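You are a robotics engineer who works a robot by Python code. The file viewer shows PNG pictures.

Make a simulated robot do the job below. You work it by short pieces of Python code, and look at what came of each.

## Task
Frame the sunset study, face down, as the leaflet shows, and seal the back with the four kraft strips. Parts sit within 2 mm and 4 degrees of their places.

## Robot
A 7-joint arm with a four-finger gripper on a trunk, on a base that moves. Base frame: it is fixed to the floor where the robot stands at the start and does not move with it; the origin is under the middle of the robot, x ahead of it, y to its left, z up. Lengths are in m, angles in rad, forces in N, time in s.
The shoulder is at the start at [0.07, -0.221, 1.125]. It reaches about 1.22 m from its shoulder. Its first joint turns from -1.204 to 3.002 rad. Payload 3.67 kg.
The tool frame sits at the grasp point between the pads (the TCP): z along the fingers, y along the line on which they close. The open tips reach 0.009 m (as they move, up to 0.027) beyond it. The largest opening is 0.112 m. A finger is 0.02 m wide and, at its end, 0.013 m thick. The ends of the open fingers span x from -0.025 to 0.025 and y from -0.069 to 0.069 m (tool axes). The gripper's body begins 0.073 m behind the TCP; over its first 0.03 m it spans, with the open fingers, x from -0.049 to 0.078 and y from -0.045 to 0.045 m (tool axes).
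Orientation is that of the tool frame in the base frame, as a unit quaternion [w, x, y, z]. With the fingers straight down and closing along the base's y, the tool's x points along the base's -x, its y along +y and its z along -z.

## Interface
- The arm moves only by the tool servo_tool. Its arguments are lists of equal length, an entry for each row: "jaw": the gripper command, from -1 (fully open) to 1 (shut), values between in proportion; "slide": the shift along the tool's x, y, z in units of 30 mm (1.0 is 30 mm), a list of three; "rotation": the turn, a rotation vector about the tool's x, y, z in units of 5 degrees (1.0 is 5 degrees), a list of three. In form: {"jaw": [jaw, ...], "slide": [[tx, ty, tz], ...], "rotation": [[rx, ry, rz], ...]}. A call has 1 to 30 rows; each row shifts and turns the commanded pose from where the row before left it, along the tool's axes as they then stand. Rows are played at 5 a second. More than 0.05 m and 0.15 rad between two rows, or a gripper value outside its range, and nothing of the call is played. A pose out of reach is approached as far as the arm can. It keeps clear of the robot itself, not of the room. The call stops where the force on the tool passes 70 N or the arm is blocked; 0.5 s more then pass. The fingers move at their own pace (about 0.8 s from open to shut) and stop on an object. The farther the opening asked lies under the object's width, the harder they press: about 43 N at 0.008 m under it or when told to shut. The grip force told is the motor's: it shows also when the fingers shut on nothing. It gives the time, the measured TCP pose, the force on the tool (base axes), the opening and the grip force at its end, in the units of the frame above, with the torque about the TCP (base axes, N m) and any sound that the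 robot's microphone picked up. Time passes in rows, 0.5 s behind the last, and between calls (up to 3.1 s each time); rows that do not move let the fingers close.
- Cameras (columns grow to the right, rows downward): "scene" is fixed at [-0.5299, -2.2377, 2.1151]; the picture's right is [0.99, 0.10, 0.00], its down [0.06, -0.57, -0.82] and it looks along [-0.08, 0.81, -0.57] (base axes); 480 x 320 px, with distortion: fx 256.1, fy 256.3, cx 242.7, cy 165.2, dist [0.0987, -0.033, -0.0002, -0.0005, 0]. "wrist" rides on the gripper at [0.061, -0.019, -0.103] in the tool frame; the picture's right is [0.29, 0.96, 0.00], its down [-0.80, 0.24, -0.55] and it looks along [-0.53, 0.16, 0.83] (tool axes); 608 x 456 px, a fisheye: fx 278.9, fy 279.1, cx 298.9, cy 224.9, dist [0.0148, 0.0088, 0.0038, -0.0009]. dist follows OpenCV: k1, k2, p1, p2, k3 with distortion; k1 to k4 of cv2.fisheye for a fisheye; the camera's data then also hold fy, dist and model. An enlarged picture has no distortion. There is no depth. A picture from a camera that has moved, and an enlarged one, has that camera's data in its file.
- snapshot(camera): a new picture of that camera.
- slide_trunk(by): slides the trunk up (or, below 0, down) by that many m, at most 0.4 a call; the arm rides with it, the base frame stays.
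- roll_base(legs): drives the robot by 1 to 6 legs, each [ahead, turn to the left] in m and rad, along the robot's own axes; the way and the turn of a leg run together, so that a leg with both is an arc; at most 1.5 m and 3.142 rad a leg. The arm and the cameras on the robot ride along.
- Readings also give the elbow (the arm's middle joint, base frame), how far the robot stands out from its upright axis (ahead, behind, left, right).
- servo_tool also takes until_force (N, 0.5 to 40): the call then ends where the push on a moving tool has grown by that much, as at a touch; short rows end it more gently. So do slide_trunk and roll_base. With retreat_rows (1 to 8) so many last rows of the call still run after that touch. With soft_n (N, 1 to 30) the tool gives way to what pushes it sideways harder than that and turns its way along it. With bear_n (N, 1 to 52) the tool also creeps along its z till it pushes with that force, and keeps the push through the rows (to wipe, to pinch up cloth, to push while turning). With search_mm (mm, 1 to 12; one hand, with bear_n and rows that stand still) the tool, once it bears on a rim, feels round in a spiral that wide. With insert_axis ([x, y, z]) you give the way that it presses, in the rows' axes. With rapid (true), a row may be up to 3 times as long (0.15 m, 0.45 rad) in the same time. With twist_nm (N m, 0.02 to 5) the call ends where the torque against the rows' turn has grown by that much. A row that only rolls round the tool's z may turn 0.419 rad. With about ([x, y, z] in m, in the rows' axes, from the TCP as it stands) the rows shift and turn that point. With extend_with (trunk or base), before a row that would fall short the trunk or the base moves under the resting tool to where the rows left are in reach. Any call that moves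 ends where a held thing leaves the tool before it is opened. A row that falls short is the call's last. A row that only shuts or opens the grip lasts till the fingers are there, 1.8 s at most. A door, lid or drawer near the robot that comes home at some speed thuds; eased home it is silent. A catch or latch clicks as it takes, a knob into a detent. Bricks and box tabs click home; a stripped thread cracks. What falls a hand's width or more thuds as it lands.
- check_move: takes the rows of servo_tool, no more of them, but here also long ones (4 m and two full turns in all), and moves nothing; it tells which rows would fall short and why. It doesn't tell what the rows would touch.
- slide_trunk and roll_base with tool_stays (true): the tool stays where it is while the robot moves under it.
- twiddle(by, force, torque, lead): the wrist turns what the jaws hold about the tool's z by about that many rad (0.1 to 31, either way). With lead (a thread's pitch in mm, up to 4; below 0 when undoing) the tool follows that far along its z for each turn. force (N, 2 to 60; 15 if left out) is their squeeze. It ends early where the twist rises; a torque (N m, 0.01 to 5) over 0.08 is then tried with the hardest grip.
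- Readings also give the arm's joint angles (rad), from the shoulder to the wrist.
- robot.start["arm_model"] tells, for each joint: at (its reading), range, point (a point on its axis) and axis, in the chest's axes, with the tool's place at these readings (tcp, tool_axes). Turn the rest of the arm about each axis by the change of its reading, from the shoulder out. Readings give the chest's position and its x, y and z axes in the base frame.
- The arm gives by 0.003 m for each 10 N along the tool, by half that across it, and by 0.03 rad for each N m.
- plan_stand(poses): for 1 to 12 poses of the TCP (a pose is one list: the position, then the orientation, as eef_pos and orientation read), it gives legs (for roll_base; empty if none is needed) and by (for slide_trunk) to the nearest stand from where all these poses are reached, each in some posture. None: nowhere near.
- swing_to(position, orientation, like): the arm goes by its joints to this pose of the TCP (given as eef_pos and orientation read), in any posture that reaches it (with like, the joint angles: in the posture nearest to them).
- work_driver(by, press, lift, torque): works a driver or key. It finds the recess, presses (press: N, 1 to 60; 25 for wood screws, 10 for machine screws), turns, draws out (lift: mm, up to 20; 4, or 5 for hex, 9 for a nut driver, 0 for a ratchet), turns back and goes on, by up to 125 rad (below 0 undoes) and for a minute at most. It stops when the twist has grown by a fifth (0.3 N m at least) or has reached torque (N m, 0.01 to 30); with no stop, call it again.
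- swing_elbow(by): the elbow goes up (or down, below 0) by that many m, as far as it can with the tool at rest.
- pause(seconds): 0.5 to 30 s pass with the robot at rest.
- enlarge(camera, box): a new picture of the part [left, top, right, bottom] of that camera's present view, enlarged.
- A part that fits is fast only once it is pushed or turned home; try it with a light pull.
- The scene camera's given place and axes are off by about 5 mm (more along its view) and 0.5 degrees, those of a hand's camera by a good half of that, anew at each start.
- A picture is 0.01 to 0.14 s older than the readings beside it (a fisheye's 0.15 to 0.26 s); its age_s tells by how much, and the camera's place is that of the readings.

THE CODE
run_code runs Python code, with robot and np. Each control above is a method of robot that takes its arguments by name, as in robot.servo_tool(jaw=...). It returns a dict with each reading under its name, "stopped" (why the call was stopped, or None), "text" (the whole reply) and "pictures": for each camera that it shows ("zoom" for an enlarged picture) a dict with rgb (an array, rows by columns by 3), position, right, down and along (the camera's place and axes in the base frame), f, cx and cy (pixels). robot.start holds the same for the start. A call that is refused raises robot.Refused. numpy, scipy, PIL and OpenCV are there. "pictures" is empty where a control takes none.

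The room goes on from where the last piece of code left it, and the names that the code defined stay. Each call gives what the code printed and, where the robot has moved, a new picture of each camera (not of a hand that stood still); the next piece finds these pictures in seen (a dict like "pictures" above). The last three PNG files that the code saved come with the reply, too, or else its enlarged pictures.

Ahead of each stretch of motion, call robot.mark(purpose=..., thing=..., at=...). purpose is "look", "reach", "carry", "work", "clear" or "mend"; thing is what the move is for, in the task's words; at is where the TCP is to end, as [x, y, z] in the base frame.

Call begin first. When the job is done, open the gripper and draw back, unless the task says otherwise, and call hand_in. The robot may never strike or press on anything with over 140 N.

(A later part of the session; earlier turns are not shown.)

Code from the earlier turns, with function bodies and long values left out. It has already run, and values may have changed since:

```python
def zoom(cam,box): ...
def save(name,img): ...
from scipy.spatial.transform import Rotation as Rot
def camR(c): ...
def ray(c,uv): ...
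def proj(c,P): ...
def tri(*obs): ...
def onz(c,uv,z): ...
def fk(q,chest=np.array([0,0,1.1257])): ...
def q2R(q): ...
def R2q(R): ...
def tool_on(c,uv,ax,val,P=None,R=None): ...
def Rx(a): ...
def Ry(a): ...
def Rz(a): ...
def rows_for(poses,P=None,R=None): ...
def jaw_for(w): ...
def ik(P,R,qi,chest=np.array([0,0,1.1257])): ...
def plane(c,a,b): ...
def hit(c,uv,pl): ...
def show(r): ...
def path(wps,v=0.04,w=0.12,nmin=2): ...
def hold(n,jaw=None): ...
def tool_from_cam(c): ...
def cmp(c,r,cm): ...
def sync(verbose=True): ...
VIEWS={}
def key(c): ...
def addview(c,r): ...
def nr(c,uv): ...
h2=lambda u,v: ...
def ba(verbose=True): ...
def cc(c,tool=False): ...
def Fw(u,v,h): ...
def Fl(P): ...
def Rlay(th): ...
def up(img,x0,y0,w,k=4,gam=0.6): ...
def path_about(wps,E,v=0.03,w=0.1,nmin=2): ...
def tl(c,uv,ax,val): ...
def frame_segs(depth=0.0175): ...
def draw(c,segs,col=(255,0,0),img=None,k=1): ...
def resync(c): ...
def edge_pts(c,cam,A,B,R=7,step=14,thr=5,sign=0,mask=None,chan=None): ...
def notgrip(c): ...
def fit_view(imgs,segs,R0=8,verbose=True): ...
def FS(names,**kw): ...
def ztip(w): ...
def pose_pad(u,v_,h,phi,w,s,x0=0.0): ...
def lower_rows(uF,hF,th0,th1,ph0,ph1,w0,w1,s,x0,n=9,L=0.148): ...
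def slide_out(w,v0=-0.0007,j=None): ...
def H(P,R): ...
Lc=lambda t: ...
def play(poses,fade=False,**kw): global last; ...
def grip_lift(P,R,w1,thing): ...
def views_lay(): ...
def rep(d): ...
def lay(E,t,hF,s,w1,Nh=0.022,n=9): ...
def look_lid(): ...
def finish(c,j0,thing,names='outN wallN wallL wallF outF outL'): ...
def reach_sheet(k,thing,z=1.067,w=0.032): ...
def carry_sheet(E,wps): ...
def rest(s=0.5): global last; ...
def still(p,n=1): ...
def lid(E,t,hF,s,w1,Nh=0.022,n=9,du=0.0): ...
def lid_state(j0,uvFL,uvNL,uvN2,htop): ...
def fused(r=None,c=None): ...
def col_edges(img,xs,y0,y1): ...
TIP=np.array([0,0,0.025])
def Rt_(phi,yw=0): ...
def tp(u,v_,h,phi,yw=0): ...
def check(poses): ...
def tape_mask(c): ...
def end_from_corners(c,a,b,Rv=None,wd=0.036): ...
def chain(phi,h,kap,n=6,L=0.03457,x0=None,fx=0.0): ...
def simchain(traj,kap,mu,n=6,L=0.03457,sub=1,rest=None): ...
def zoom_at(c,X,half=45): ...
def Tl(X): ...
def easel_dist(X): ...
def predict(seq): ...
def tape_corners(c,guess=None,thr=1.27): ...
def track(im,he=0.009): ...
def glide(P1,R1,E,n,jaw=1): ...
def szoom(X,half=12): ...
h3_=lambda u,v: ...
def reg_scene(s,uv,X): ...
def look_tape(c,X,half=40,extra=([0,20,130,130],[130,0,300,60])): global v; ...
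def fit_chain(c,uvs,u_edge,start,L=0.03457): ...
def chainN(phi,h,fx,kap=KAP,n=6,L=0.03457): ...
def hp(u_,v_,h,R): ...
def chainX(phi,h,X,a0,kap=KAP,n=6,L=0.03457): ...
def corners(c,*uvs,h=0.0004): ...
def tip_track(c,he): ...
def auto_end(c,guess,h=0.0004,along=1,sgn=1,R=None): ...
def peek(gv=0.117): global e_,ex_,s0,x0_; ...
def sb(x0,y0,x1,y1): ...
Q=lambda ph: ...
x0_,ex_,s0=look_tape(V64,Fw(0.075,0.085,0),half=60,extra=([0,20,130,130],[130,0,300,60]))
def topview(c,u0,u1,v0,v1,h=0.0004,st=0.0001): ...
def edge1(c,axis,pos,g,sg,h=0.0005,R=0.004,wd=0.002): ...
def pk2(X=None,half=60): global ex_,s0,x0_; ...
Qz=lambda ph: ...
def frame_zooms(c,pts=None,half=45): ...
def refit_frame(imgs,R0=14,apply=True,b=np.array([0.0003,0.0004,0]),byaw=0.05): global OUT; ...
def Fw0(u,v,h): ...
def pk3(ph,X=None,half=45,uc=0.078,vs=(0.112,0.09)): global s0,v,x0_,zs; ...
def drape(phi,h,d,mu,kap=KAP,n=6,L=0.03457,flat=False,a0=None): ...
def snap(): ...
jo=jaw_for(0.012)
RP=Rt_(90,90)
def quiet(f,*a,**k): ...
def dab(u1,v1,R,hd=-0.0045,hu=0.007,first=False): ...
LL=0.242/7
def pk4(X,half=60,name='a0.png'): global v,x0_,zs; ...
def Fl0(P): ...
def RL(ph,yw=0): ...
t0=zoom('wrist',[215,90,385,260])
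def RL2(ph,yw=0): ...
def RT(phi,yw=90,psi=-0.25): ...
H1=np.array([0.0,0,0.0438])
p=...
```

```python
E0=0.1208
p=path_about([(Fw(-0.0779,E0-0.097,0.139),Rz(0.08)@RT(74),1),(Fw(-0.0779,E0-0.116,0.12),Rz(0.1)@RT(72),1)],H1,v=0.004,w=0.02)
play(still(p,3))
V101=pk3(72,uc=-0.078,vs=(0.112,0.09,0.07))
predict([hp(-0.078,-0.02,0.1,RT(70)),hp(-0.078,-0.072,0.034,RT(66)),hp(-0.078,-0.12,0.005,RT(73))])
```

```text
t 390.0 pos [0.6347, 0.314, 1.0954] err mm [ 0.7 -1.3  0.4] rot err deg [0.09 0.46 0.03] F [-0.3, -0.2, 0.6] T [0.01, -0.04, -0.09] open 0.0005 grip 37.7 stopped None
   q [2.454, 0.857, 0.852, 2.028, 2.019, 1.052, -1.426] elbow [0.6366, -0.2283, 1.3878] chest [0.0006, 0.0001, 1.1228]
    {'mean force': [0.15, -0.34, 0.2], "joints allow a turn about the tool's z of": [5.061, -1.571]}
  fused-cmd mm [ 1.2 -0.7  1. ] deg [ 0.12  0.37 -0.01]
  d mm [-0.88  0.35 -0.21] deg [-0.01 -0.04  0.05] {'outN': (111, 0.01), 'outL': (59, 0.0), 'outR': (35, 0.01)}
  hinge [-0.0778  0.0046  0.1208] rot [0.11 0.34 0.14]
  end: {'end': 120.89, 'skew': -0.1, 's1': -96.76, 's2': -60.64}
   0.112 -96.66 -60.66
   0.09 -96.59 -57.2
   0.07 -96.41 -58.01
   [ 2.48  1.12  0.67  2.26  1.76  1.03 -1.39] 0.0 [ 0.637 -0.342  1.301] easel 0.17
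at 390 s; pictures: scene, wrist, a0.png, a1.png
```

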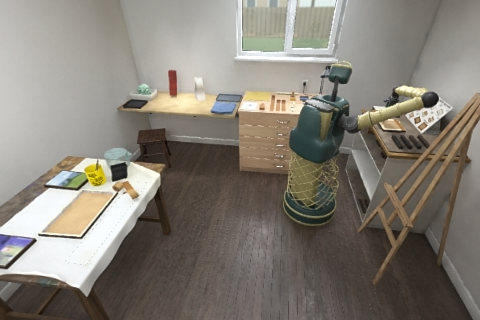

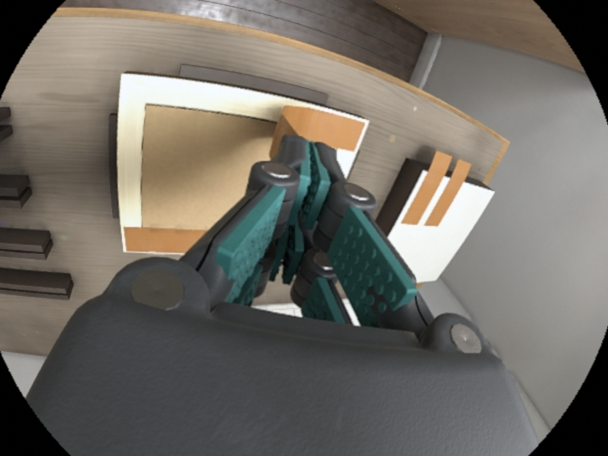

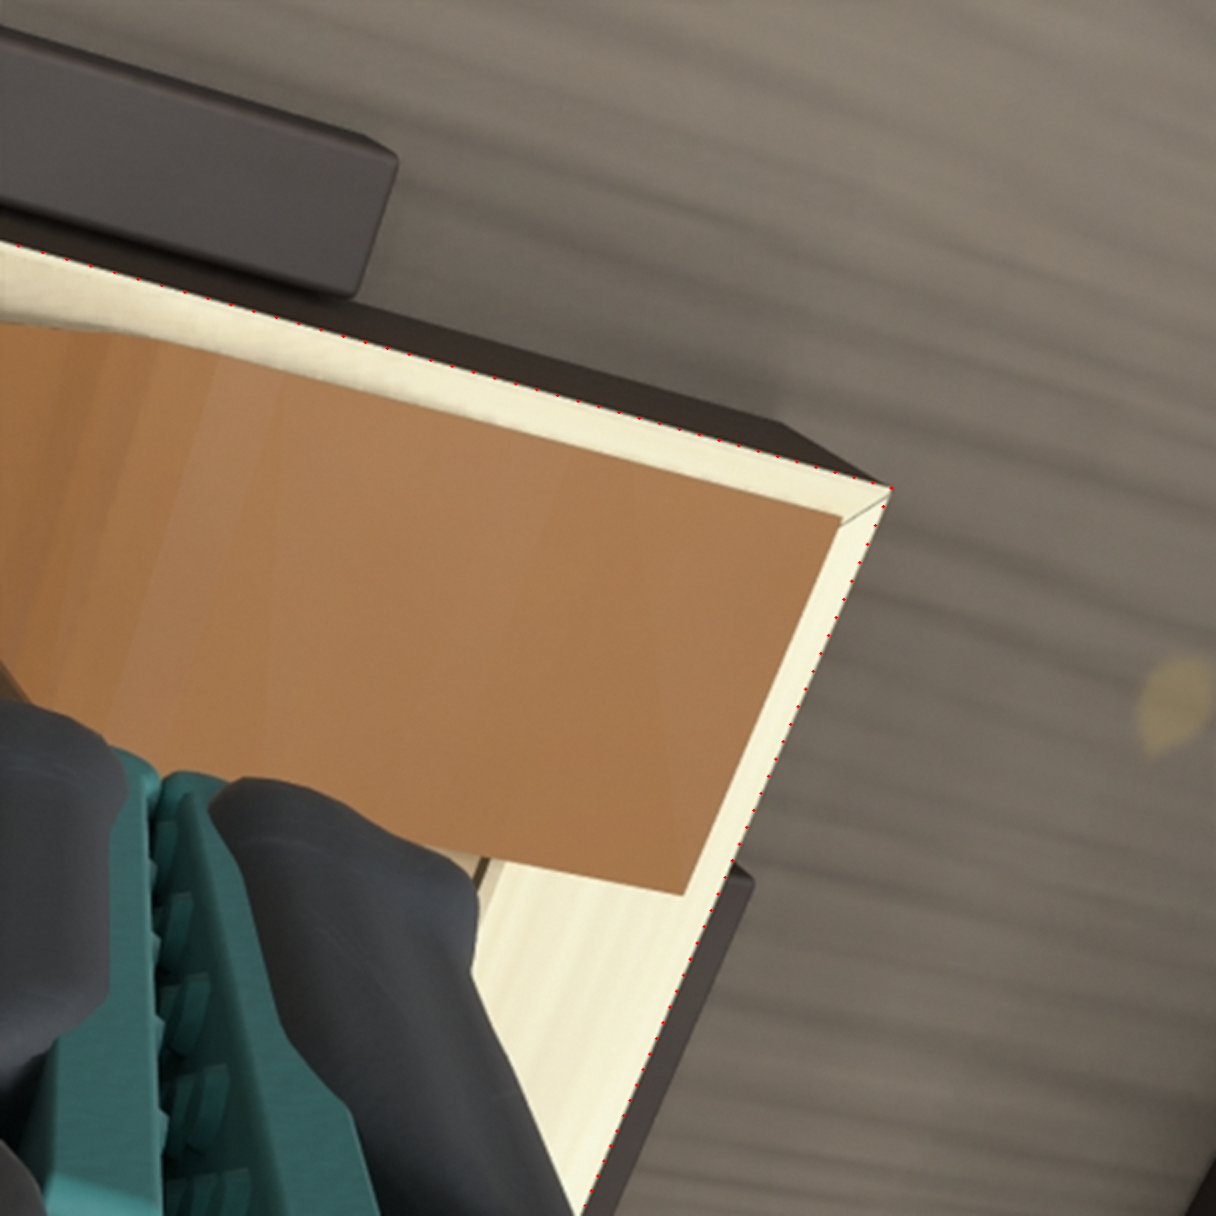

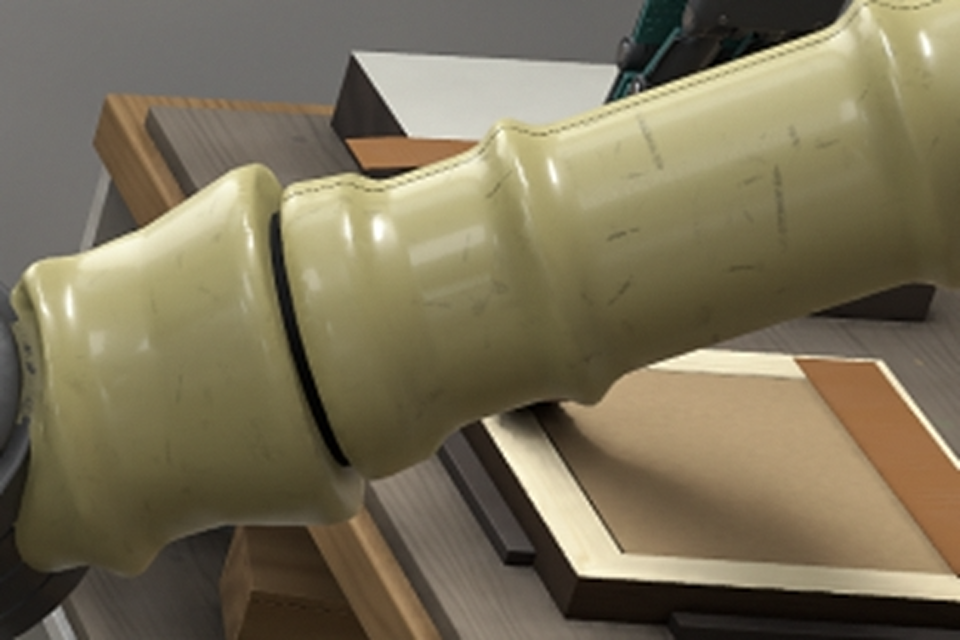

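```python
p=path_about([(Fw(-0.0779,E0-0.138,0.10),Rz(0.06)@RT(70),1),(Fw(-0.0779,E0-0.157,0.08),Rz(0.05)@RT(68.5),1),(Fw(-0.0779,E0-0.180,0.052),Rz(0.05)@RT(67),1)],H1,v=0.006,w=0.02)
predict(p);play(still(p,2))
V102=pk3(67,X=Fw(-0.078,0.06,0),half=55,uc=-0.078,vs=(0.112,0.09,0.06,0.03))
```

```text
[ 2.47  1.04  0.75  2.2   1.82  0.94 -1.38] 0.0 [ 0.64  -0.309  1.329] easel 0.206
t 394.1 pos [0.6318, 0.2483, 1.0261] err mm [1.3 0.5 0.5] rot err deg [-0.03  0.31  0.3 ] F [-1.6, -0.3, -0.1] T [0.0, 0.3, 0.19] open 0.0005 grip 37.6 stopped None
   q [2.466, 1.047, 0.754, 2.197, 1.834, 0.949, -1.391] elbow [0.6387, -0.3085, 1.3275] chest [0.0005, -0.0, 1.1229]
    {'mean force': [-1.63, 0.14, 0.06], "joints allow a turn about the tool's z of": [5.236, -1.571]}
  fused-cmd mm [1.3 1.  1.4] deg [-0.01  0.3   0.19]
  d mm [-0.66 -0.64 -1.5 ] deg [-0.03 -0.03  0.07] {'outN': (117, 0.0), 'outL': (79, -0.02), 'outR': (50, -0.03)}
  hinge [-0.0775 -0.0588  0.0519] rot [-0.05  0.27  0.31]
  end: {'end': 120.82, 'skew': 0.01, 's1': -96.99, 's2': -60.94}
   0.112 -96.84 -60.9
   0.09 -96.67 -60.74
   0.06 -96.46 -60.52
   0.03 -96.07 -59.79
at 394 s; pictures: scene, wrist, a0.png, a1.png
```

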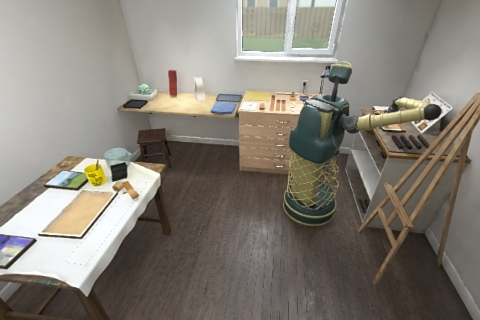

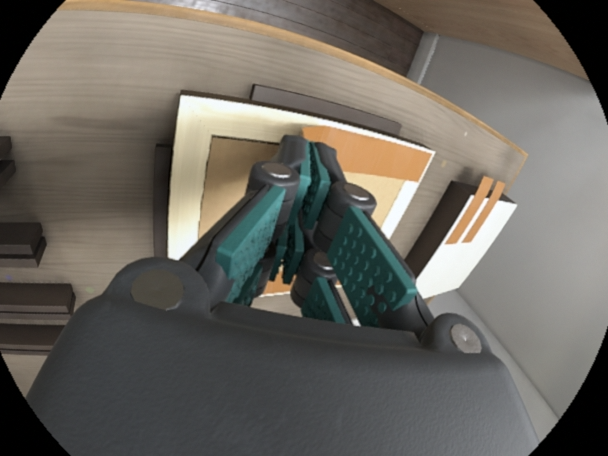

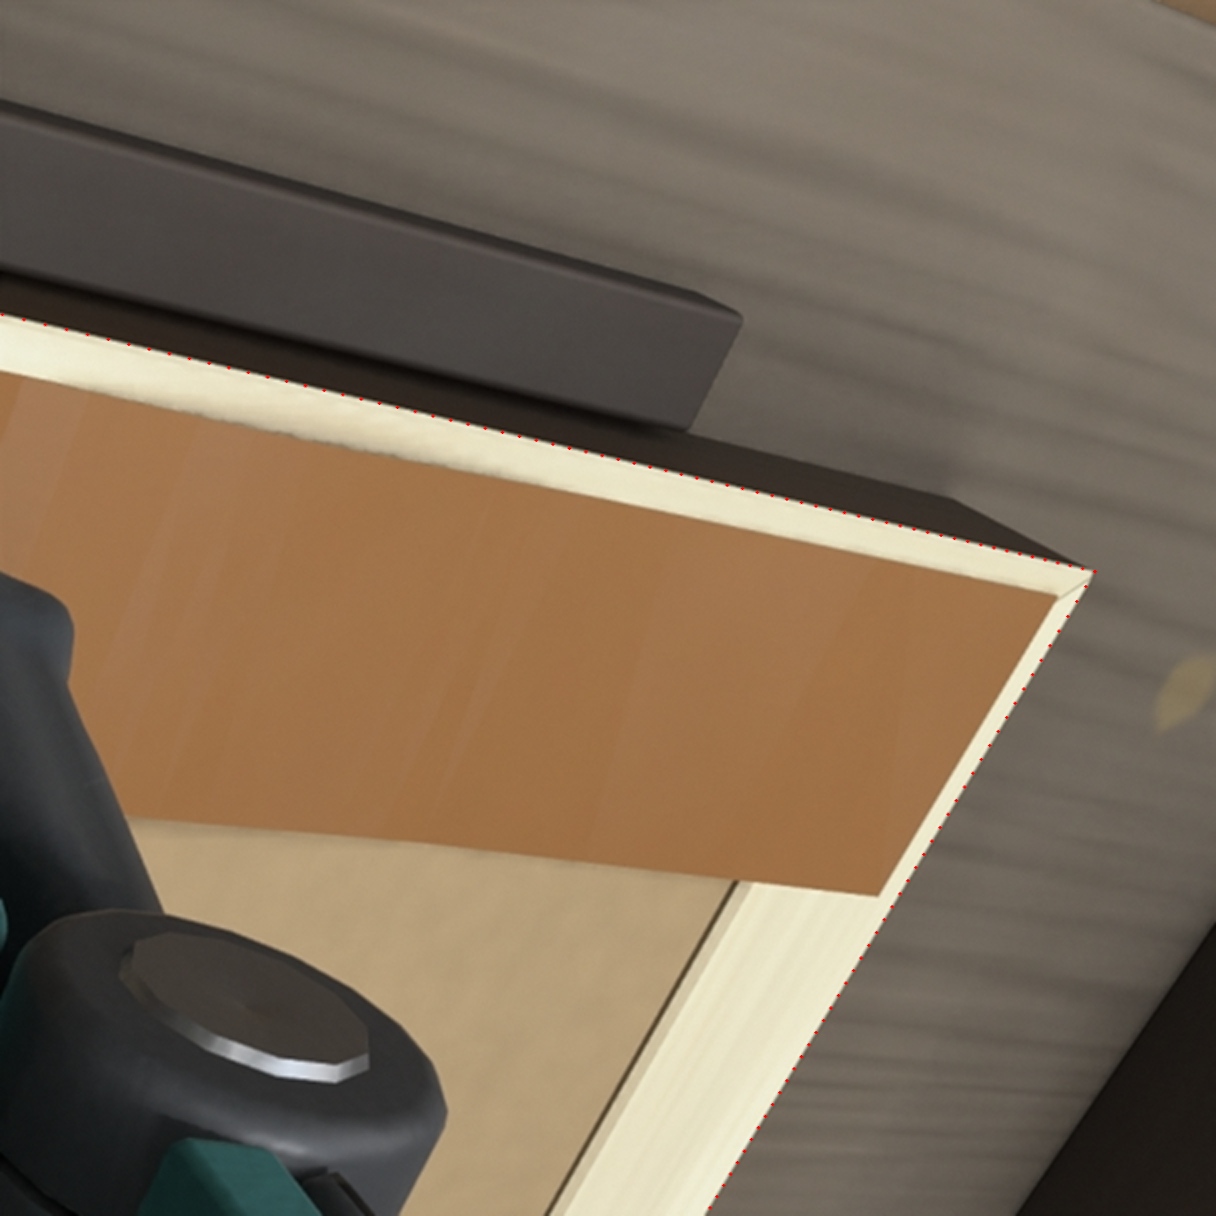

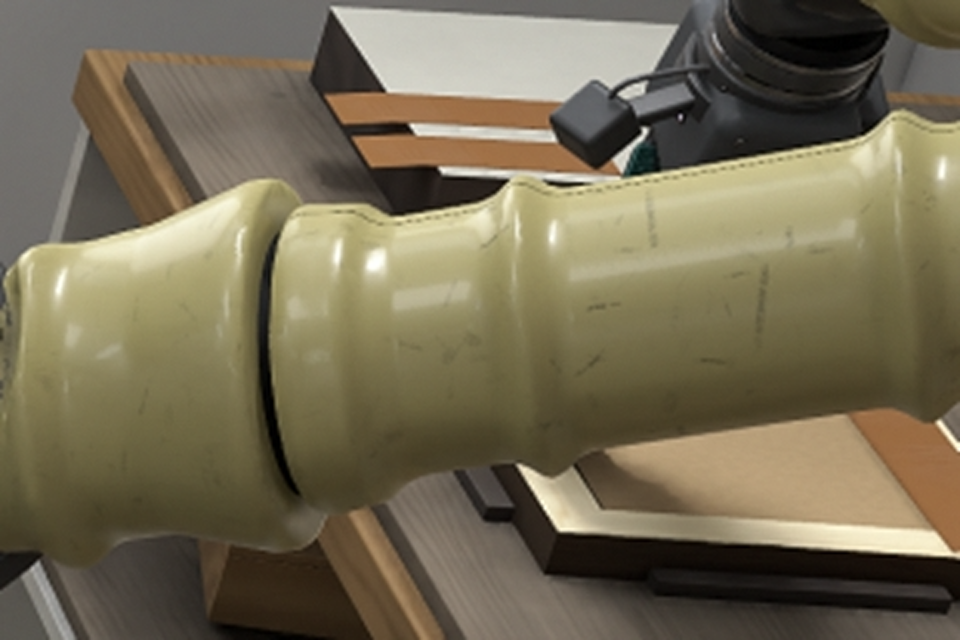

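```python
Rq=Rz(0.05)@RT(66)
p=path_about([(Fw(-0.0787,E0-0.1915,0.034),Rq,1)],H1,v=0.006,w=0.02)
p=still(p,1)+[(p[-1][0],p[-1][1],jo)]*3
play(p)
robot.mark(purpose='clear',thing='long kraft strip',at=[float(x) for x in Fw(-0.078,-0.126,0.020)-RT(74)@TIP])
p=path_about([(Fw(-0.078,-0.095,0.032),RT(67),jo),(Fw(-0.078,-0.108,0.021),RT(69),jo),(Fw(-0.078,-0.126,0.020),RT(74),jo)],TIP,v=0.008,w=0.03)
predict(p);play(still(p,2))
V103=pk4(Fw(-0.078,-0.085,0),60)
print('end',[edge1(x0_,1,u_,-0.121,-1,h=0.0003,R=0.003) for u_ in (-0.093,-0.089)])
print('near',[(vv,edge1(x0_,0,vv,-0.096,-1,h=0.0001,R=0.003),edge1(x0_,0,vv,-0.1,1,h=0,R=0.002)) for vv in (-0.117,-0.112,-0.08,-0.06,-0.04)])
```

```text
t 396.4 pos [0.6302, 0.2345, 1.0073] err mm [ 1.1 -1.1 -0. ] rot err deg [ 0.37 -0.22  0.07] F [0.0, 0.3, -0.2] T [0.0, 0.01, -0.01] open 0.012 grip 0.0 stopped None
   q [2.464, 1.091, 0.726, 2.236, 1.77, 0.92, -1.374] elbow [0.6388, -0.325, 1.3097] chest [0.0007, 0.0001, 1.1228]
    {'mean force': [0.16, 0.02, 0.01], "joints allow a turn about the tool's z of": [5.236, -1.571]}
   [ 2.48  1.11  0.67  2.26  1.77  1.03 -1.39] 0.0 [ 0.638 -0.337  1.306] easel 0.176
t 398.9 pos [0.6291, 0.1907, 0.9785] err mm [ 1.5 -0.6  1.2] rot err deg [-0.01  0.17  0.2 ] F [-0.1, 0.2, 0.0] T [0.01, 0.02, 0.02] open 0.012 grip 0.1 stopped None
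   q [2.485, 1.114, 0.667, 2.258, 1.775, 1.04, -1.4] elbow [0.6338, -0.3357, 1.303] chest [0.0007, 0.0001, 1.1228]
    {'mean force': [-0.1, -0.17, 0.15], "joints allow a turn about the tool's z of": [5.236, -1.571]}
  fused-cmd mm [ 0.9 -0.7  1.1] deg [-0.    0.13  0.19]
  d mm [-1.11 -1.5  -0.1 ] deg [-0.01 -0.03 -0.02] {'outN': (117, -0.0), 'outL': (27, 0.01), 'outR': (5, 0.0)}
end [-122.21, -122.23]
near [(-0.117, -95.14, -100.1), (-0.112, -96.87, -100.1), (-0.08, -95.49, -100.09), (-0.06, -95.57, -100.09), (-0.04, -95.7, -98.39)]
at 399 s; pictures: scene, wrist, a0.png
```

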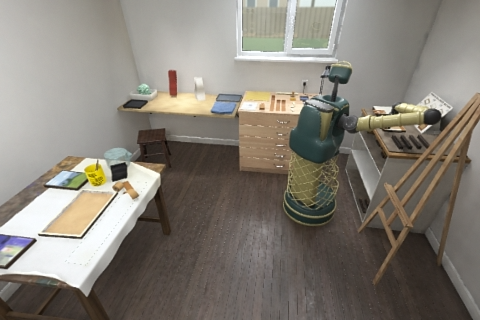

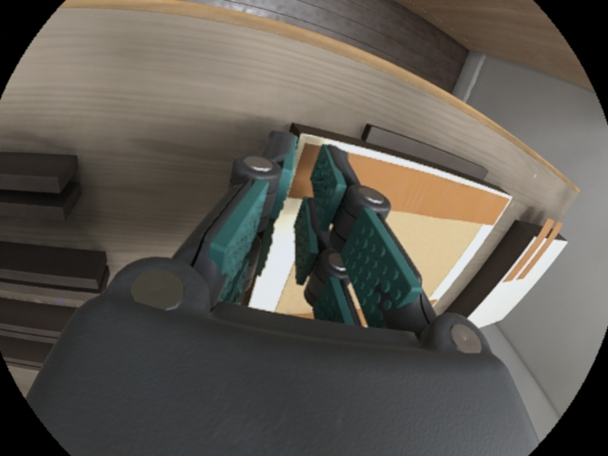

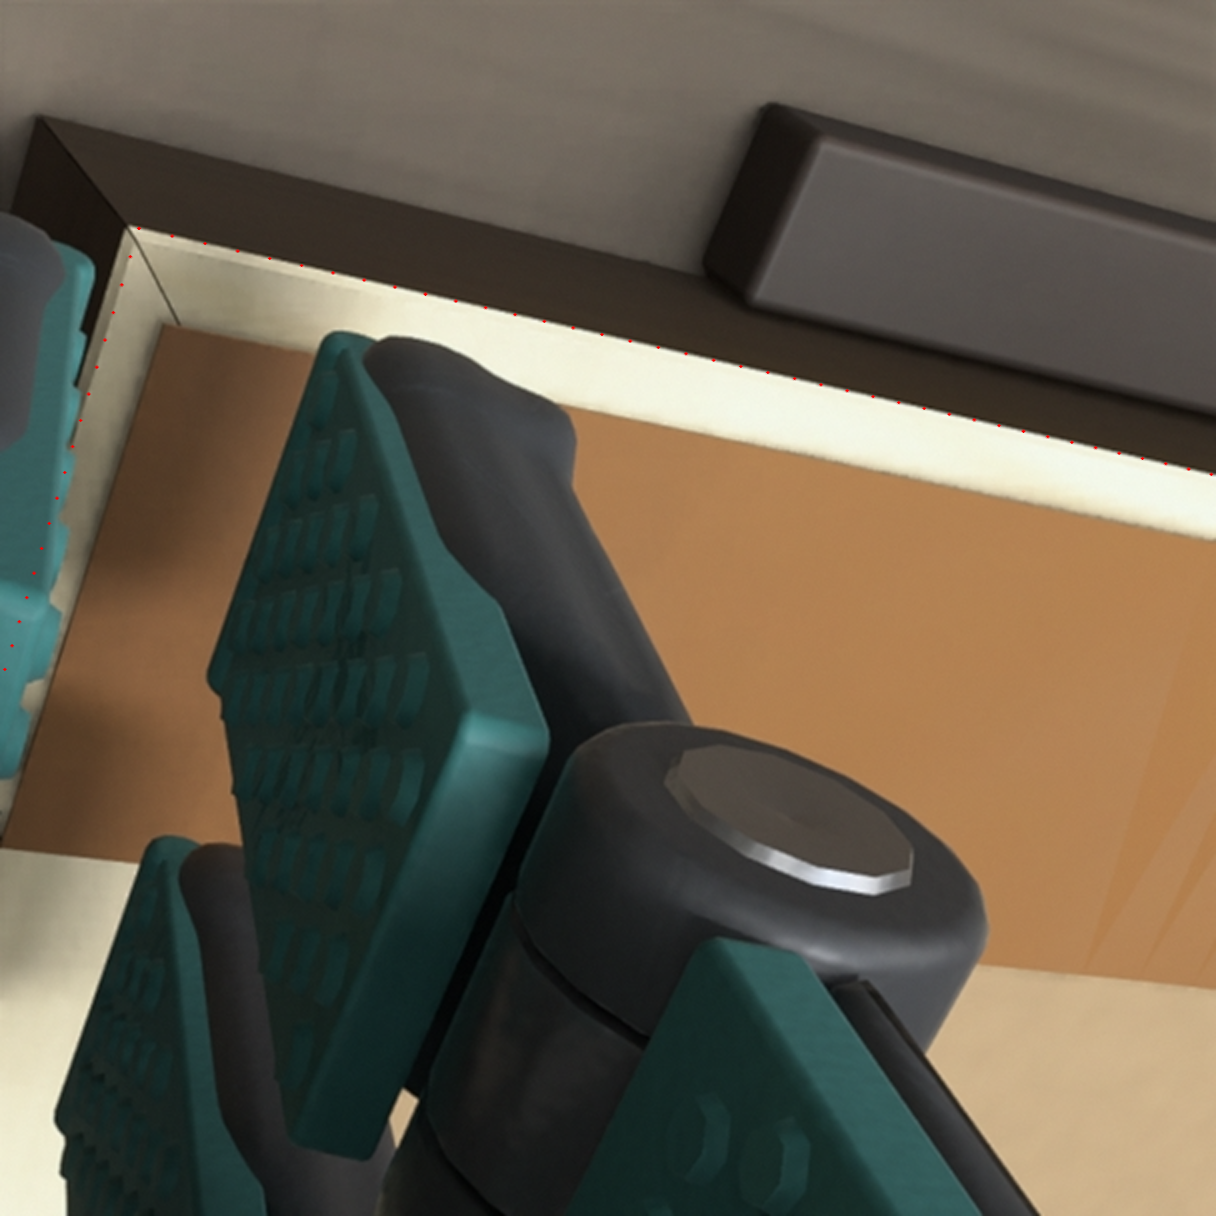

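```python
robot.mark(purpose='work',thing='long kraft strip',at=[float(x) for x in Fw(-0.078,3*LL,0)-RP@TIP])
p=path_about([(Fw(-0.078,-0.112,0.018),Rt_(84,90),1),(Fw(-0.078,-0.104,0.007),RP,1)],TIP,v=0.008,w=0.07)
p+=[(Fw(-0.078,-0.104,h)-RP@TIP,RP,1) for h in (0.004,0.001,-0.002,-0.0055)]
r=play(p)
if r['wrist_force'][2]<30 and not r['stopped']:
    for i in (-2,-1,0,0.5,1.1,2,3):
        r=dab(-0.078,i*LL,RP,hd=-0.006)
        if r['stopped']: break
V104=pk4(Fw(-0.078,0.03,0),75)
print('near',[(vv,edge1(x0_,0,vv,-0.096,-1,h=0,R=0.003),edge1(x0_,0,vv,-0.06,1,R=0.003)) for vv in (-0.02,0,0.02,0.035,0.05,0.06)])
```

```text
t 401.1 pos [0.6294, 0.2211, 0.9594] err mm [0.2 1.  6.6] rot err deg [ 0.23 -0.01  0.17] F [2.8, -1.8, 14.0] T [-0.04, 0.04, -0.04] open 0.0002 grip 35.7 stopped None
   q [2.388, 0.871, 0.684, 2.133, 1.904, 1.155, -1.393] elbow [0.6515, -0.2239, 1.3595] chest [-0.0002, -0.0004, 1.1228]
    {"joints allow a turn about the tool's z of": [5.061, -1.571]}
dab -0.078 -0.0691 t 402.9 tip [-0.0788 -0.0685  0.0001] F [0.5, -0.9, 10.9] T [-0.02, 0.04, 0.02] None {}
dab -0.078 -0.0346 t 404.5 tip [-0.0771 -0.0355  0.0012] F [0.8, -2.1, 15.4] T [-0.12, 0.09, 0.01] None {}
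dab -0.078 0.0 t 406.2 tip [-0.0785 -0.0003  0.    ] F [-0.6, 2.0, 12.2] T [0.0, 0.09, -0.04] None {}
dab -0.078 0.0173 t 407.8 tip [-0.0778  0.0176  0.0007] F [-0.1, -1.0, 13.1] T [0.0, 0.09, 0.0] None {}
dab -0.078 0.038 t 409.5 tip [-0.0767  0.0378  0.0001] F [2.9, -6.8, 18.2] T [-0.16, 0.05, 0.02] None {}
dab -0.078 0.0691 t 411.2 tip [-0.0775  0.0682  0.0005] F [0.5, -1.6, 12.0] T [-0.04, 0.07, 0.0] None {}
dab -0.078 0.1037 t 412.8 tip [-0.0768  0.1034  0.0004] F [2.4, -1.9, 15.3] T [-0.03, 0.03, -0.03] None {}
  fused-cmd mm [ 2.  -0.   6.6] deg [ 0.28 -0.18  0.1 ]
  d mm [-1.3   0.07  0.22] deg [-0.01 -0.01  0.07] {'outN': (91, 0.01), 'outL': (6, 0.01), 'outR': (31, -0.01)}
near [(-0.02, -95.87, -59.91), (0, -96.0, -59.93), (0.02, -96.11, -59.95), (0.035, -96.22, -60.1), (0.05, -96.32, -60.25), (0.06, -96.38, -60.32)]
at 413 s; pictures: scene, wrist, a0.png
```

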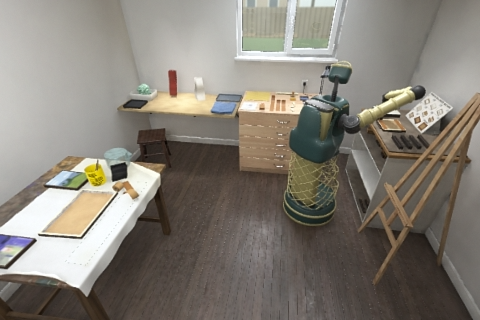

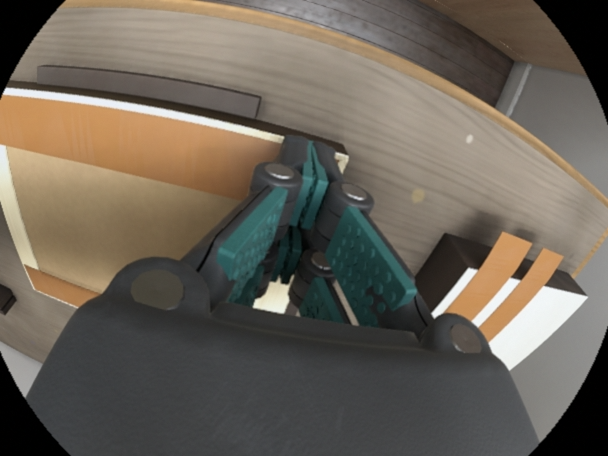

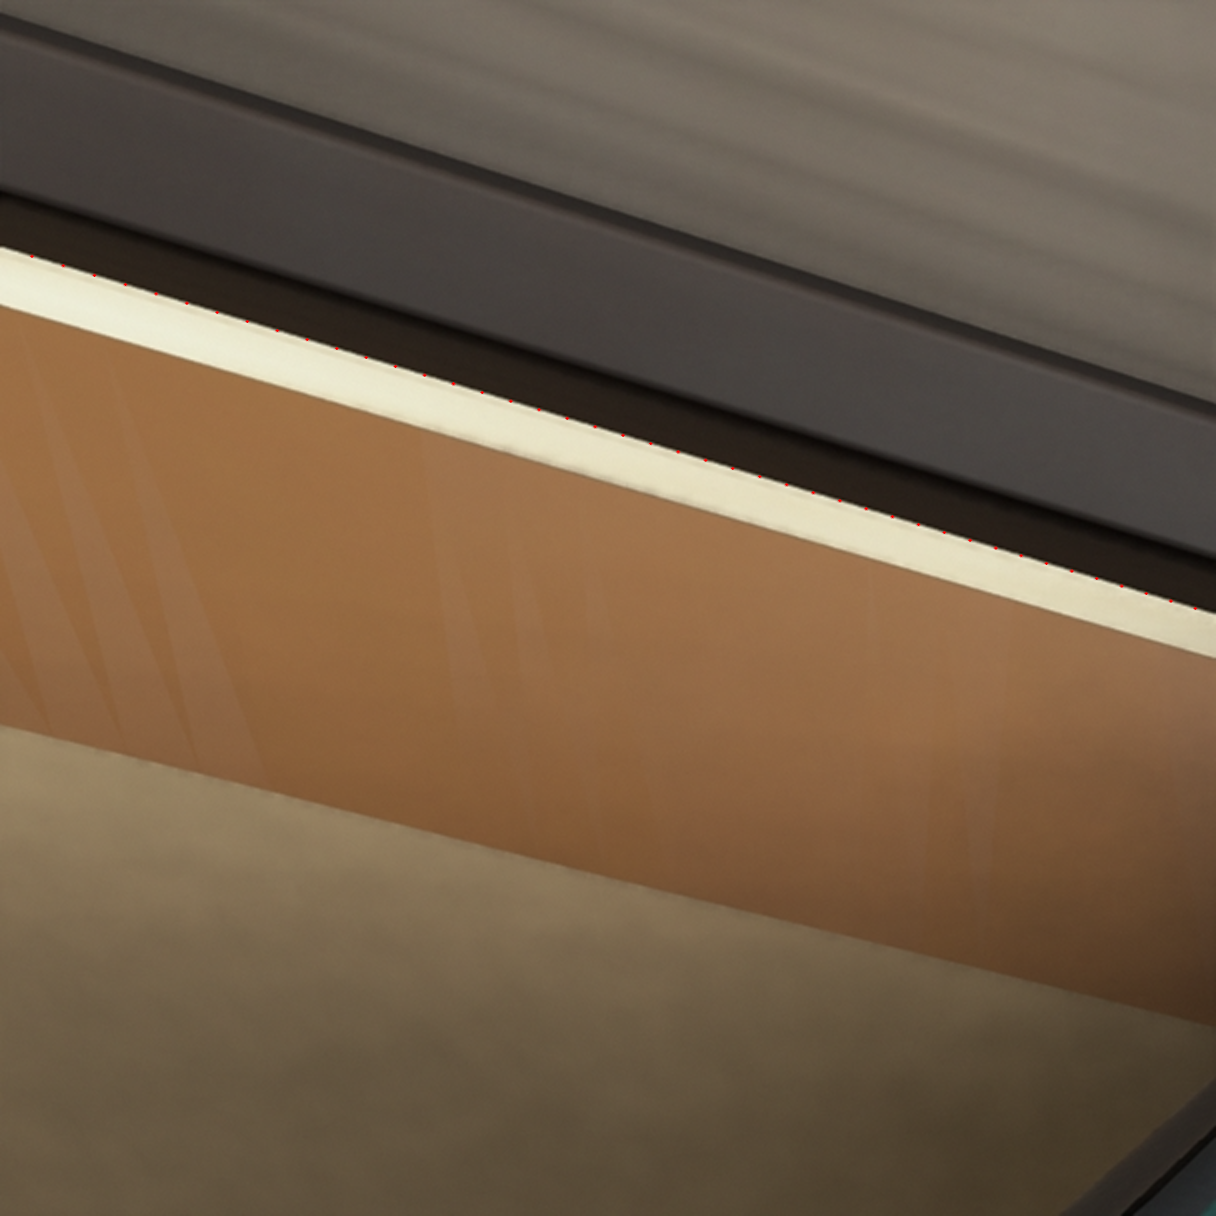

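```python
z3=zoom_at(V104,Fw0(-0.05,0.27,0.019),55)
segs=[]
for vs in (0.2475,0.2995):
    segs+=[(Fw0(-0.095,vs+s,0.017),Fw0(-0.072,vs+s,0.0192)) for s in (-0.018,0.018)]+[(Fw0(-0.072,vs+s,0.0192),Fw0(0.019,vs+s,0.0192)) for s in (-0.018,0.018)]
save('a0.png',draw(z3,segs,k=2))
LS=0.0228
for ph in (35,45,60):
    a,x,z=chain(ph,0.2,5.2,4,LS);print('free',ph,np.rad2deg(a).round(),round(x[-1],4),round(0.2-z[-1],4))
    for h in (0.075,0.07,0.06,0.05,0.045,0.04,0.03):
        print('  ',h,[(m,round(float(drape(ph,h,0,m,5.2,4,LS,True)[0])*1e3,1),round(float(drape(ph,h,0,m,5.2,4,LS,True)[1]))) for m in (-0.33,0,0.33)])
```

```text
free 35 [64. 75. 79. 80.] 0.0245 0.0872
   0.075 [(-0.33, 51.6, 51), (0, 51.7, 52), (0.33, 51.7, 52)]
   0.07 [(-0.33, 57.9, 42), (0, 58.1, 44), (0.33, 58.1, 44)]
   0.06 [(-0.33, 67.2, 28), (0, 67.6, 30), (0.33, 67.8, 31)]
   0.05 [(-0.33, 73.8, 16), (0, 74.4, 19), (0.33, 74.7, 20)]
   0.045 [(-0.33, 76.3, 11), (0, 77.0, 13), (0.33, 77.4, 15)]
   0.04 [(-0.33, 78.4, 6), (0, 79.2, 8), (0.33, 79.7, 10)]
   0.03 [(-0.33, 81.5, -4), (0, 82.5, -2), (0.33, 83.1, 0)]
free 45 [68. 78. 81. 82.] 0.0201 0.0886
   0.075 [(-0.33, 51.1, 47), (0, 51.4, 49), (0.33, 51.5, 49)]
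   0.07 [(-0.33, 57.0, 39), (0, 57.6, 41), (0.33, 57.7, 42)]
   0.06 [(-0.33, 66.0, 25), (0, 66.8, 27), (0.33, 67.1, 29)]
   0.05 [(-0.33, 72.4, 13), (0, 73.4, 16), (0.33, 73.9, 17)]
   0.045 [(-0.33, 74.8, 8), (0, 75.9, 10), (0.33, 76.5, 12)]
   0.04 [(-0.33, 76.8, 2), (0, 78.0, 5), (0.33, 78.7, 7)]
   0.03 [(-0.33, 79.8, -8), (0, 81.2, -4), (0.33, 82.0, -2)]
free 60 [76. 82. 84. 85.] 0.0134 0.09
   0.075 [(-0.33, 49.0, 41), (0, 50.3, 45), (0.33, 50.6, 46)]
   0.07 [(-0.33, 54.8, 34), (0, 56.2, 37), (0.33, 56.6, 38)]
   0.06 [(-0.33, 63.5, 20), (0, 65.1, 24), (0.33, 65.7, 25)]
   0.05 [(-0.33, 69.7, 8), (0, 71.4, 12), (0.33, 72.2, 14)]
   0.045 [(-0.33, 72.0, 3), (0, 73.8, 7), (0.33, 74.8, 9)]
   0.04 [(-0.33, 73.9, -2), (0, 75.8, 2), (0.33, 76.9, 4)]
   0.03 [(-0.33, 76.7, -12), (0, 78.8, -8), (0.33, 80.1, -5)]
at 413 s; pictures: a0.png
```

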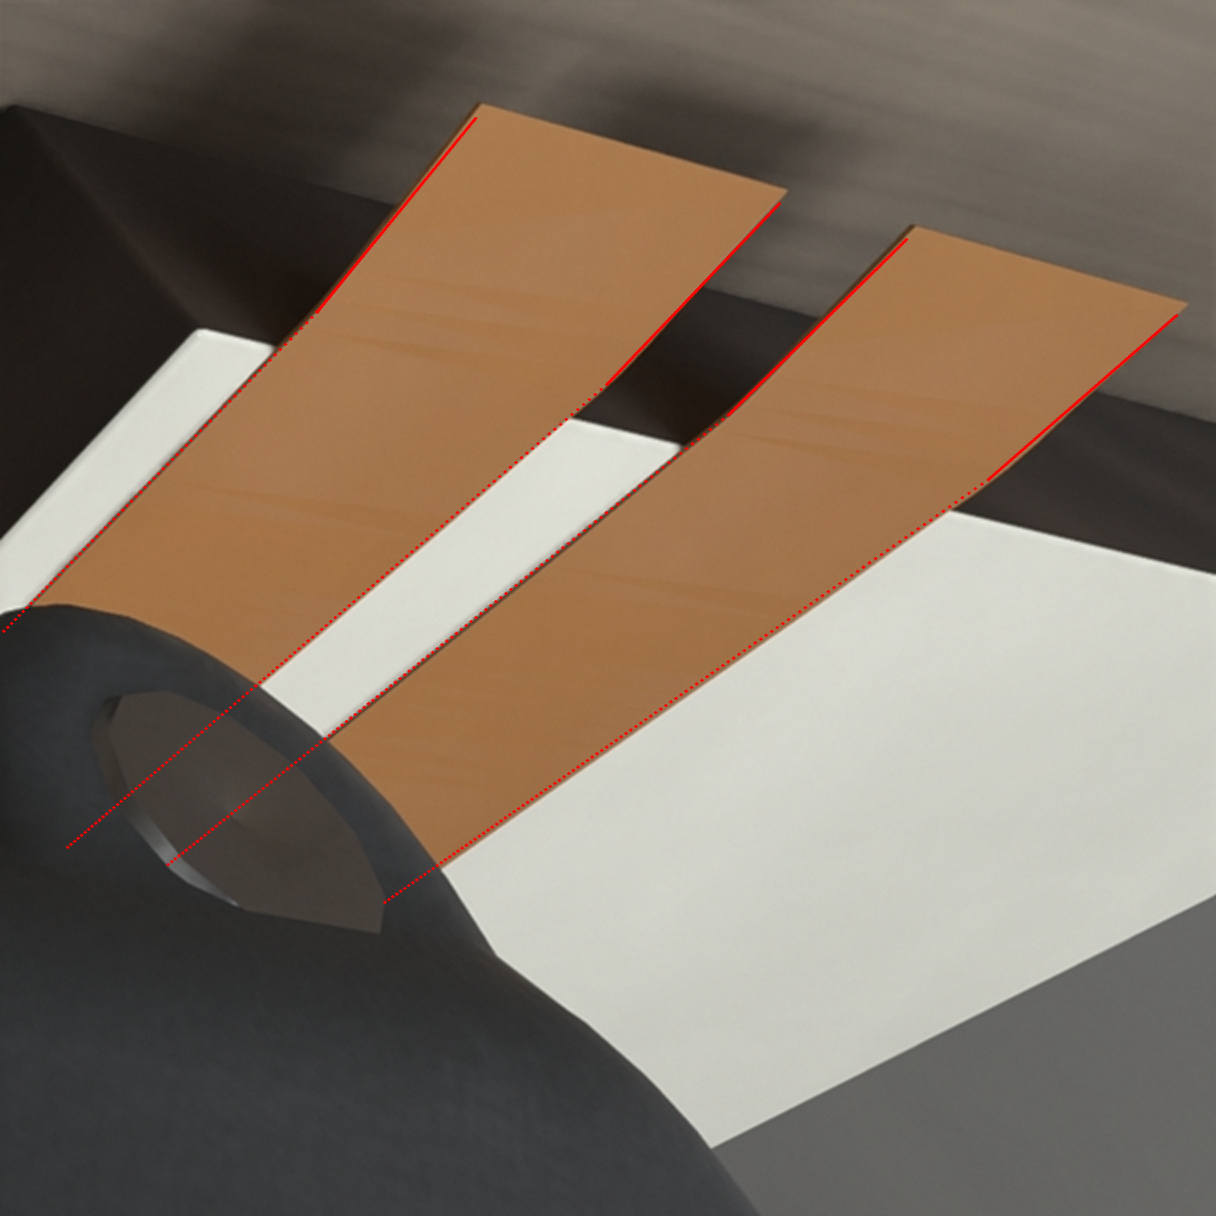

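```python
vs=0.2475;j=jaw_for(0.026)
W=[(Fw(-0.078,0.104,0.016),RP,1),(Fw0(-0.10,0.16,0.055),RL(66,52),0.75),(Fw0(-0.118,0.225,0.042),RL(32,10),j),(Fw0(-0.112,vs,0.023),RL(20),j)]
p=path_about(W,TIP,v=0.03,w=0.11);print(len(p));predict(p);check(p)
H1=np.array([0,0,0.033])
for vt in (-0.103,0.103):
    sq=[hp(0.0,vs,0.13,RL(40)),hp(0.055,vt,0.095,Rt_(40)),hp(-0.01,vt,0.06,Rt_(42)),hp(-0.06,vt,0.015,Rt_(50)),hp(-0.045,vt,0,Rt_(90)),hp(0.045,vt,0,Rt_(90))]
    for k_ in (2,4,5,6): predict(p+sq[:k_])
    check([p[-1]]+sq)
```

```text
22
   [ 2.25 -0.29  0.53  1.66  1.44  1.36  0.94] 0.0 [0.389 0.276 1.411] easel 0.842
every row is in reach
   [2.65 0.5  0.34 2.23 1.22 1.14 0.69] 0.0 [ 0.544 -0.129  1.518] easel 0.439
   [2.55 0.46 0.45 2.37 1.31 1.13 0.85] 0.0 [ 0.561 -0.084  1.501] easel 0.472
   [2.4  0.87 0.65 2.07 1.94 1.16 0.1 ] 0.0 [ 0.649 -0.227  1.368] easel 0.292
   [ 2.36  0.89  0.65  1.89  1.96  1.2  -0.08] 0.0 [ 0.658 -0.229  1.349] easel 0.286
every row is in reach
   [2.42 0.23 0.53 1.83 1.44 1.13 0.59] 0.0 [0.536 0.052 1.487] easel 0.605
   [2.36 0.19 0.62 1.94 1.54 1.12 0.72] 0.0 [0.538 0.082 1.469] easel 0.63
   [2.13 0.54 0.89 1.68 2.04 1.19 0.1 ] 0.0 [ 0.662 -0.028  1.351] easel 0.484
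   [ 2.08  0.56  0.88  1.5   2.05  1.24 -0.07] 0.0 [ 0.673 -0.031  1.328] easel 0.477
every row is in reach
at 413 s; pictures: scene, wrist
```

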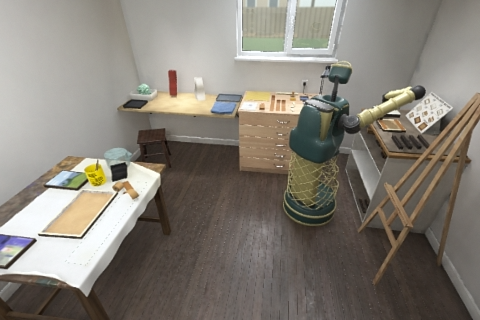

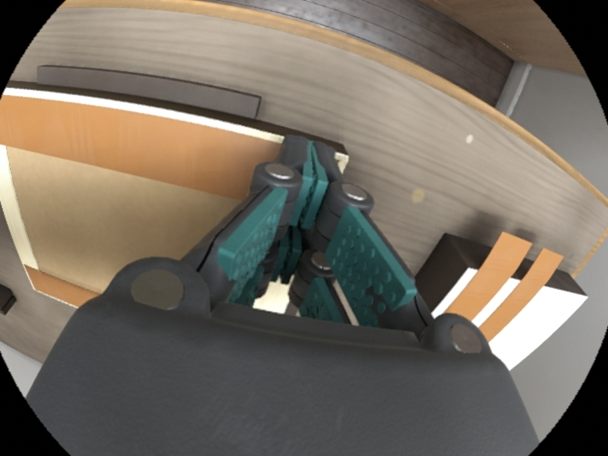

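```python
robot.mark(purpose='reach',thing='short kraft strip',at=[float(x) for x in Fw0(-0.080,vs,0.0213)-RL(15)@TIP])
r=play(still(p,2),fade=True);V105=snap()
def show_short(c,vs):
    global t0
    t0=zoom('wrist',[215,90,385,260])
    segs=[(Fw0(-0.0953,vs+s,0.017),Fw0(-0.0722,vs+s,0.0192)) for s in (-0.018,0.018)]+[(Fw0(-0.0722,vs+s,0.0192),Fw0(0.019,vs+s,0.0192)) for s in (-0.018,0.018)]+[(Fw0(-0.0953,vs-0.018,0.017),Fw0(-0.0953,vs+0.018,0.017))]
    save('a0.png',draw(t0,segs,k=2));w_=VIEWS[key(c)];print(Fl0(w_['P']+w_['R']@TIP),Fl0(w_['P']+w_['R']@H1))
show_short(V105,vs)
```

```text
t 417.8 pos [0.5923, 0.5742, 0.9664] err mm [1.6 0.6 1.5] rot err deg [ 0.09 -0.01 -0.38] F [0.3, -0.6, -0.4] T [-0.03, 0.0, 0.01] open 0.0261 grip 0.1 stopped None
   q [2.201, -0.209, 0.611, 1.656, 1.37, 1.454, 0.916] elbow [0.4321, 0.2624, 1.3981] chest [0.0002, -0.0005, 1.1239]
    {'mean force': [0.16, 0.24, -0.19], "joints allow a turn about the tool's z of": [2.269, -2.967]}
  fused-cmd mm [1.6 0.5 1.5] deg [ 0.17  0.03 -0.36]
[-0.1104  0.2479  0.0245] [-0.1029  0.2479  0.0217]
at 418 s; pictures: scene, wrist, a0.png
```

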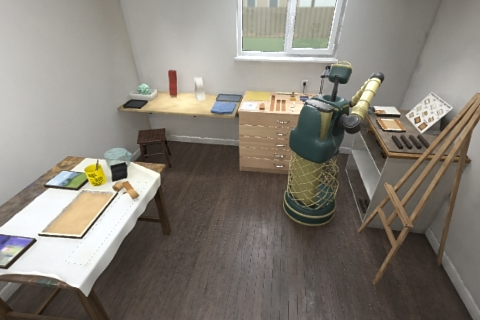

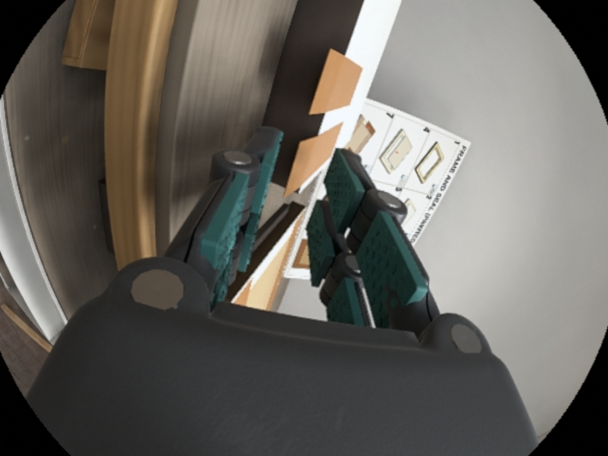

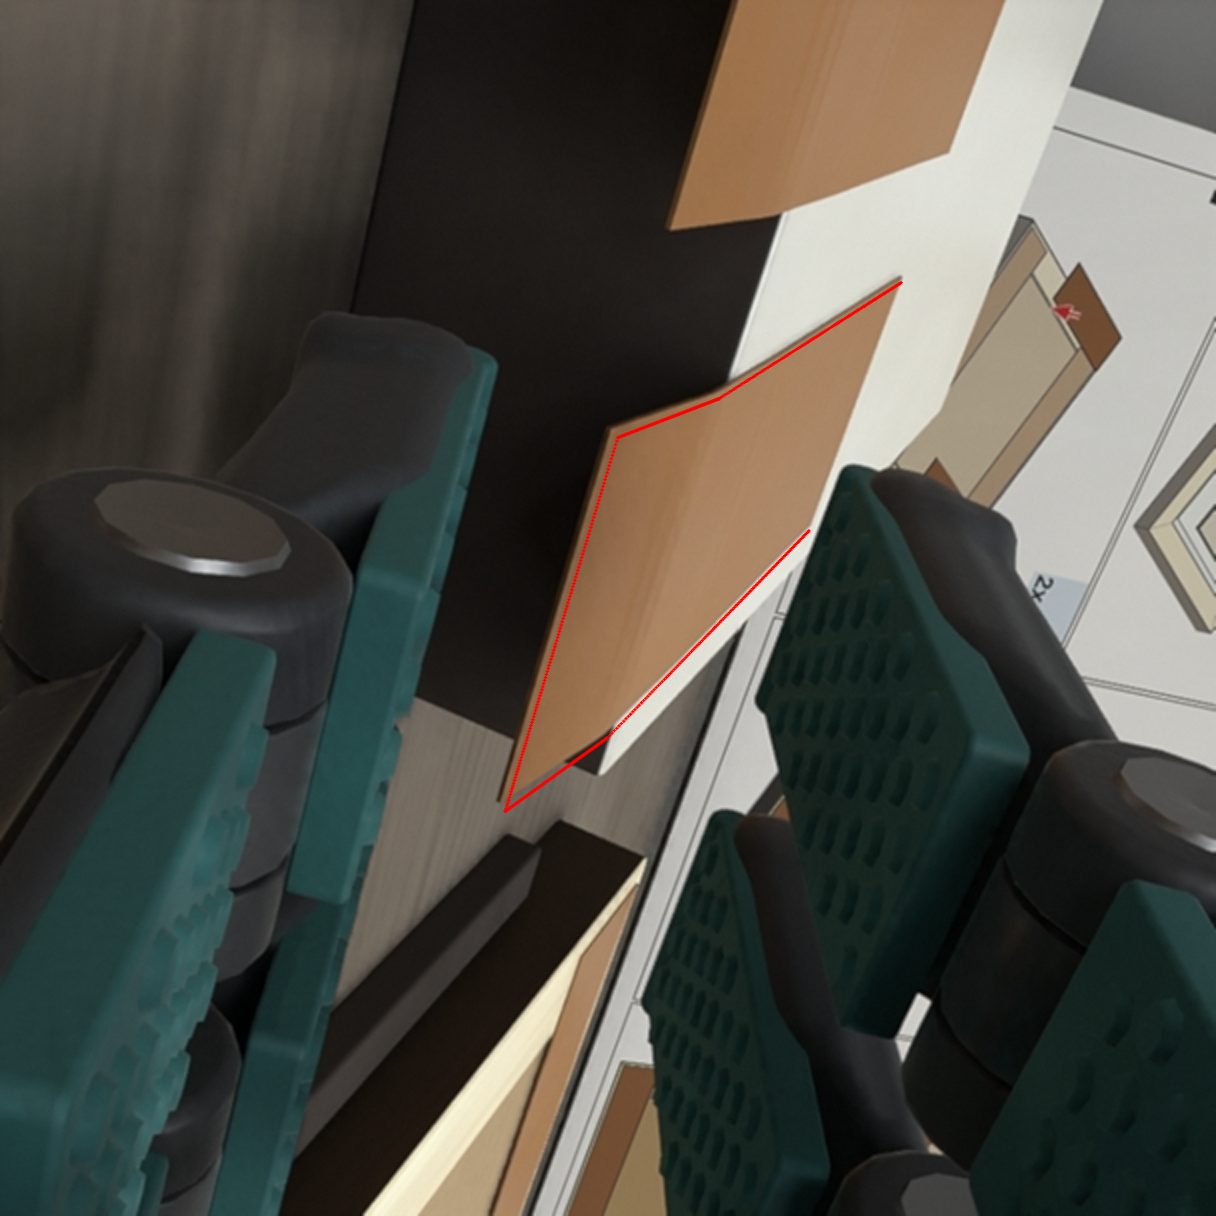

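```python
resync(V105);vs=0.2481
p=path_about([(Fw0(-0.098,vs,0.0222),RL(17),j),(Fw0(-0.080,vs,0.0211),RL(15),j)],TIP,v=0.011,w=0.05)
P,R=p[-1][:2]
r=play(p+[(P,R,j),(P,R,jaw_for(0.014)),(P,R,1),(P,R,1),(P,R,1),(P,R,1)]);V106=snap();show_short(V106,vs)
w_=VIEWS[key(V106)];print(np.rad2deg(Rot.from_matrix(w_['R']@RL(15).T).as_rotvec()))
```

```text
t 420.5 pos [0.6226, 0.572, 0.9609] err mm [ 0.5 -0.7  0. ] rot err deg [-0.02 -0.05 -0.05] F [-1.3, 0.5, 2.7] T [0.09, -0.08, 0.06] open 0.0003 grip 37.2 stopped None
   q [2.149, -0.182, 0.592, 1.635, 1.258, 1.52, 0.923] elbow [0.4506, 0.2648, 1.375] chest [-0.0, -0.0008, 1.1239]
    {'mean force': [-0.06, -0.1, 1.44], "joints allow a turn about the tool's z of": [2.443, -2.269]}
  fused-cmd mm [ 0.4 -0.6 -0.4] deg [ 0.05 -0.01 -0.09]
[-0.0795  0.2475  0.0207] [-0.0718  0.2475  0.0186]
[ 0.0497 -0.0108 -0.0868]
at 421 s; pictures: scene, wrist, a0.png
```

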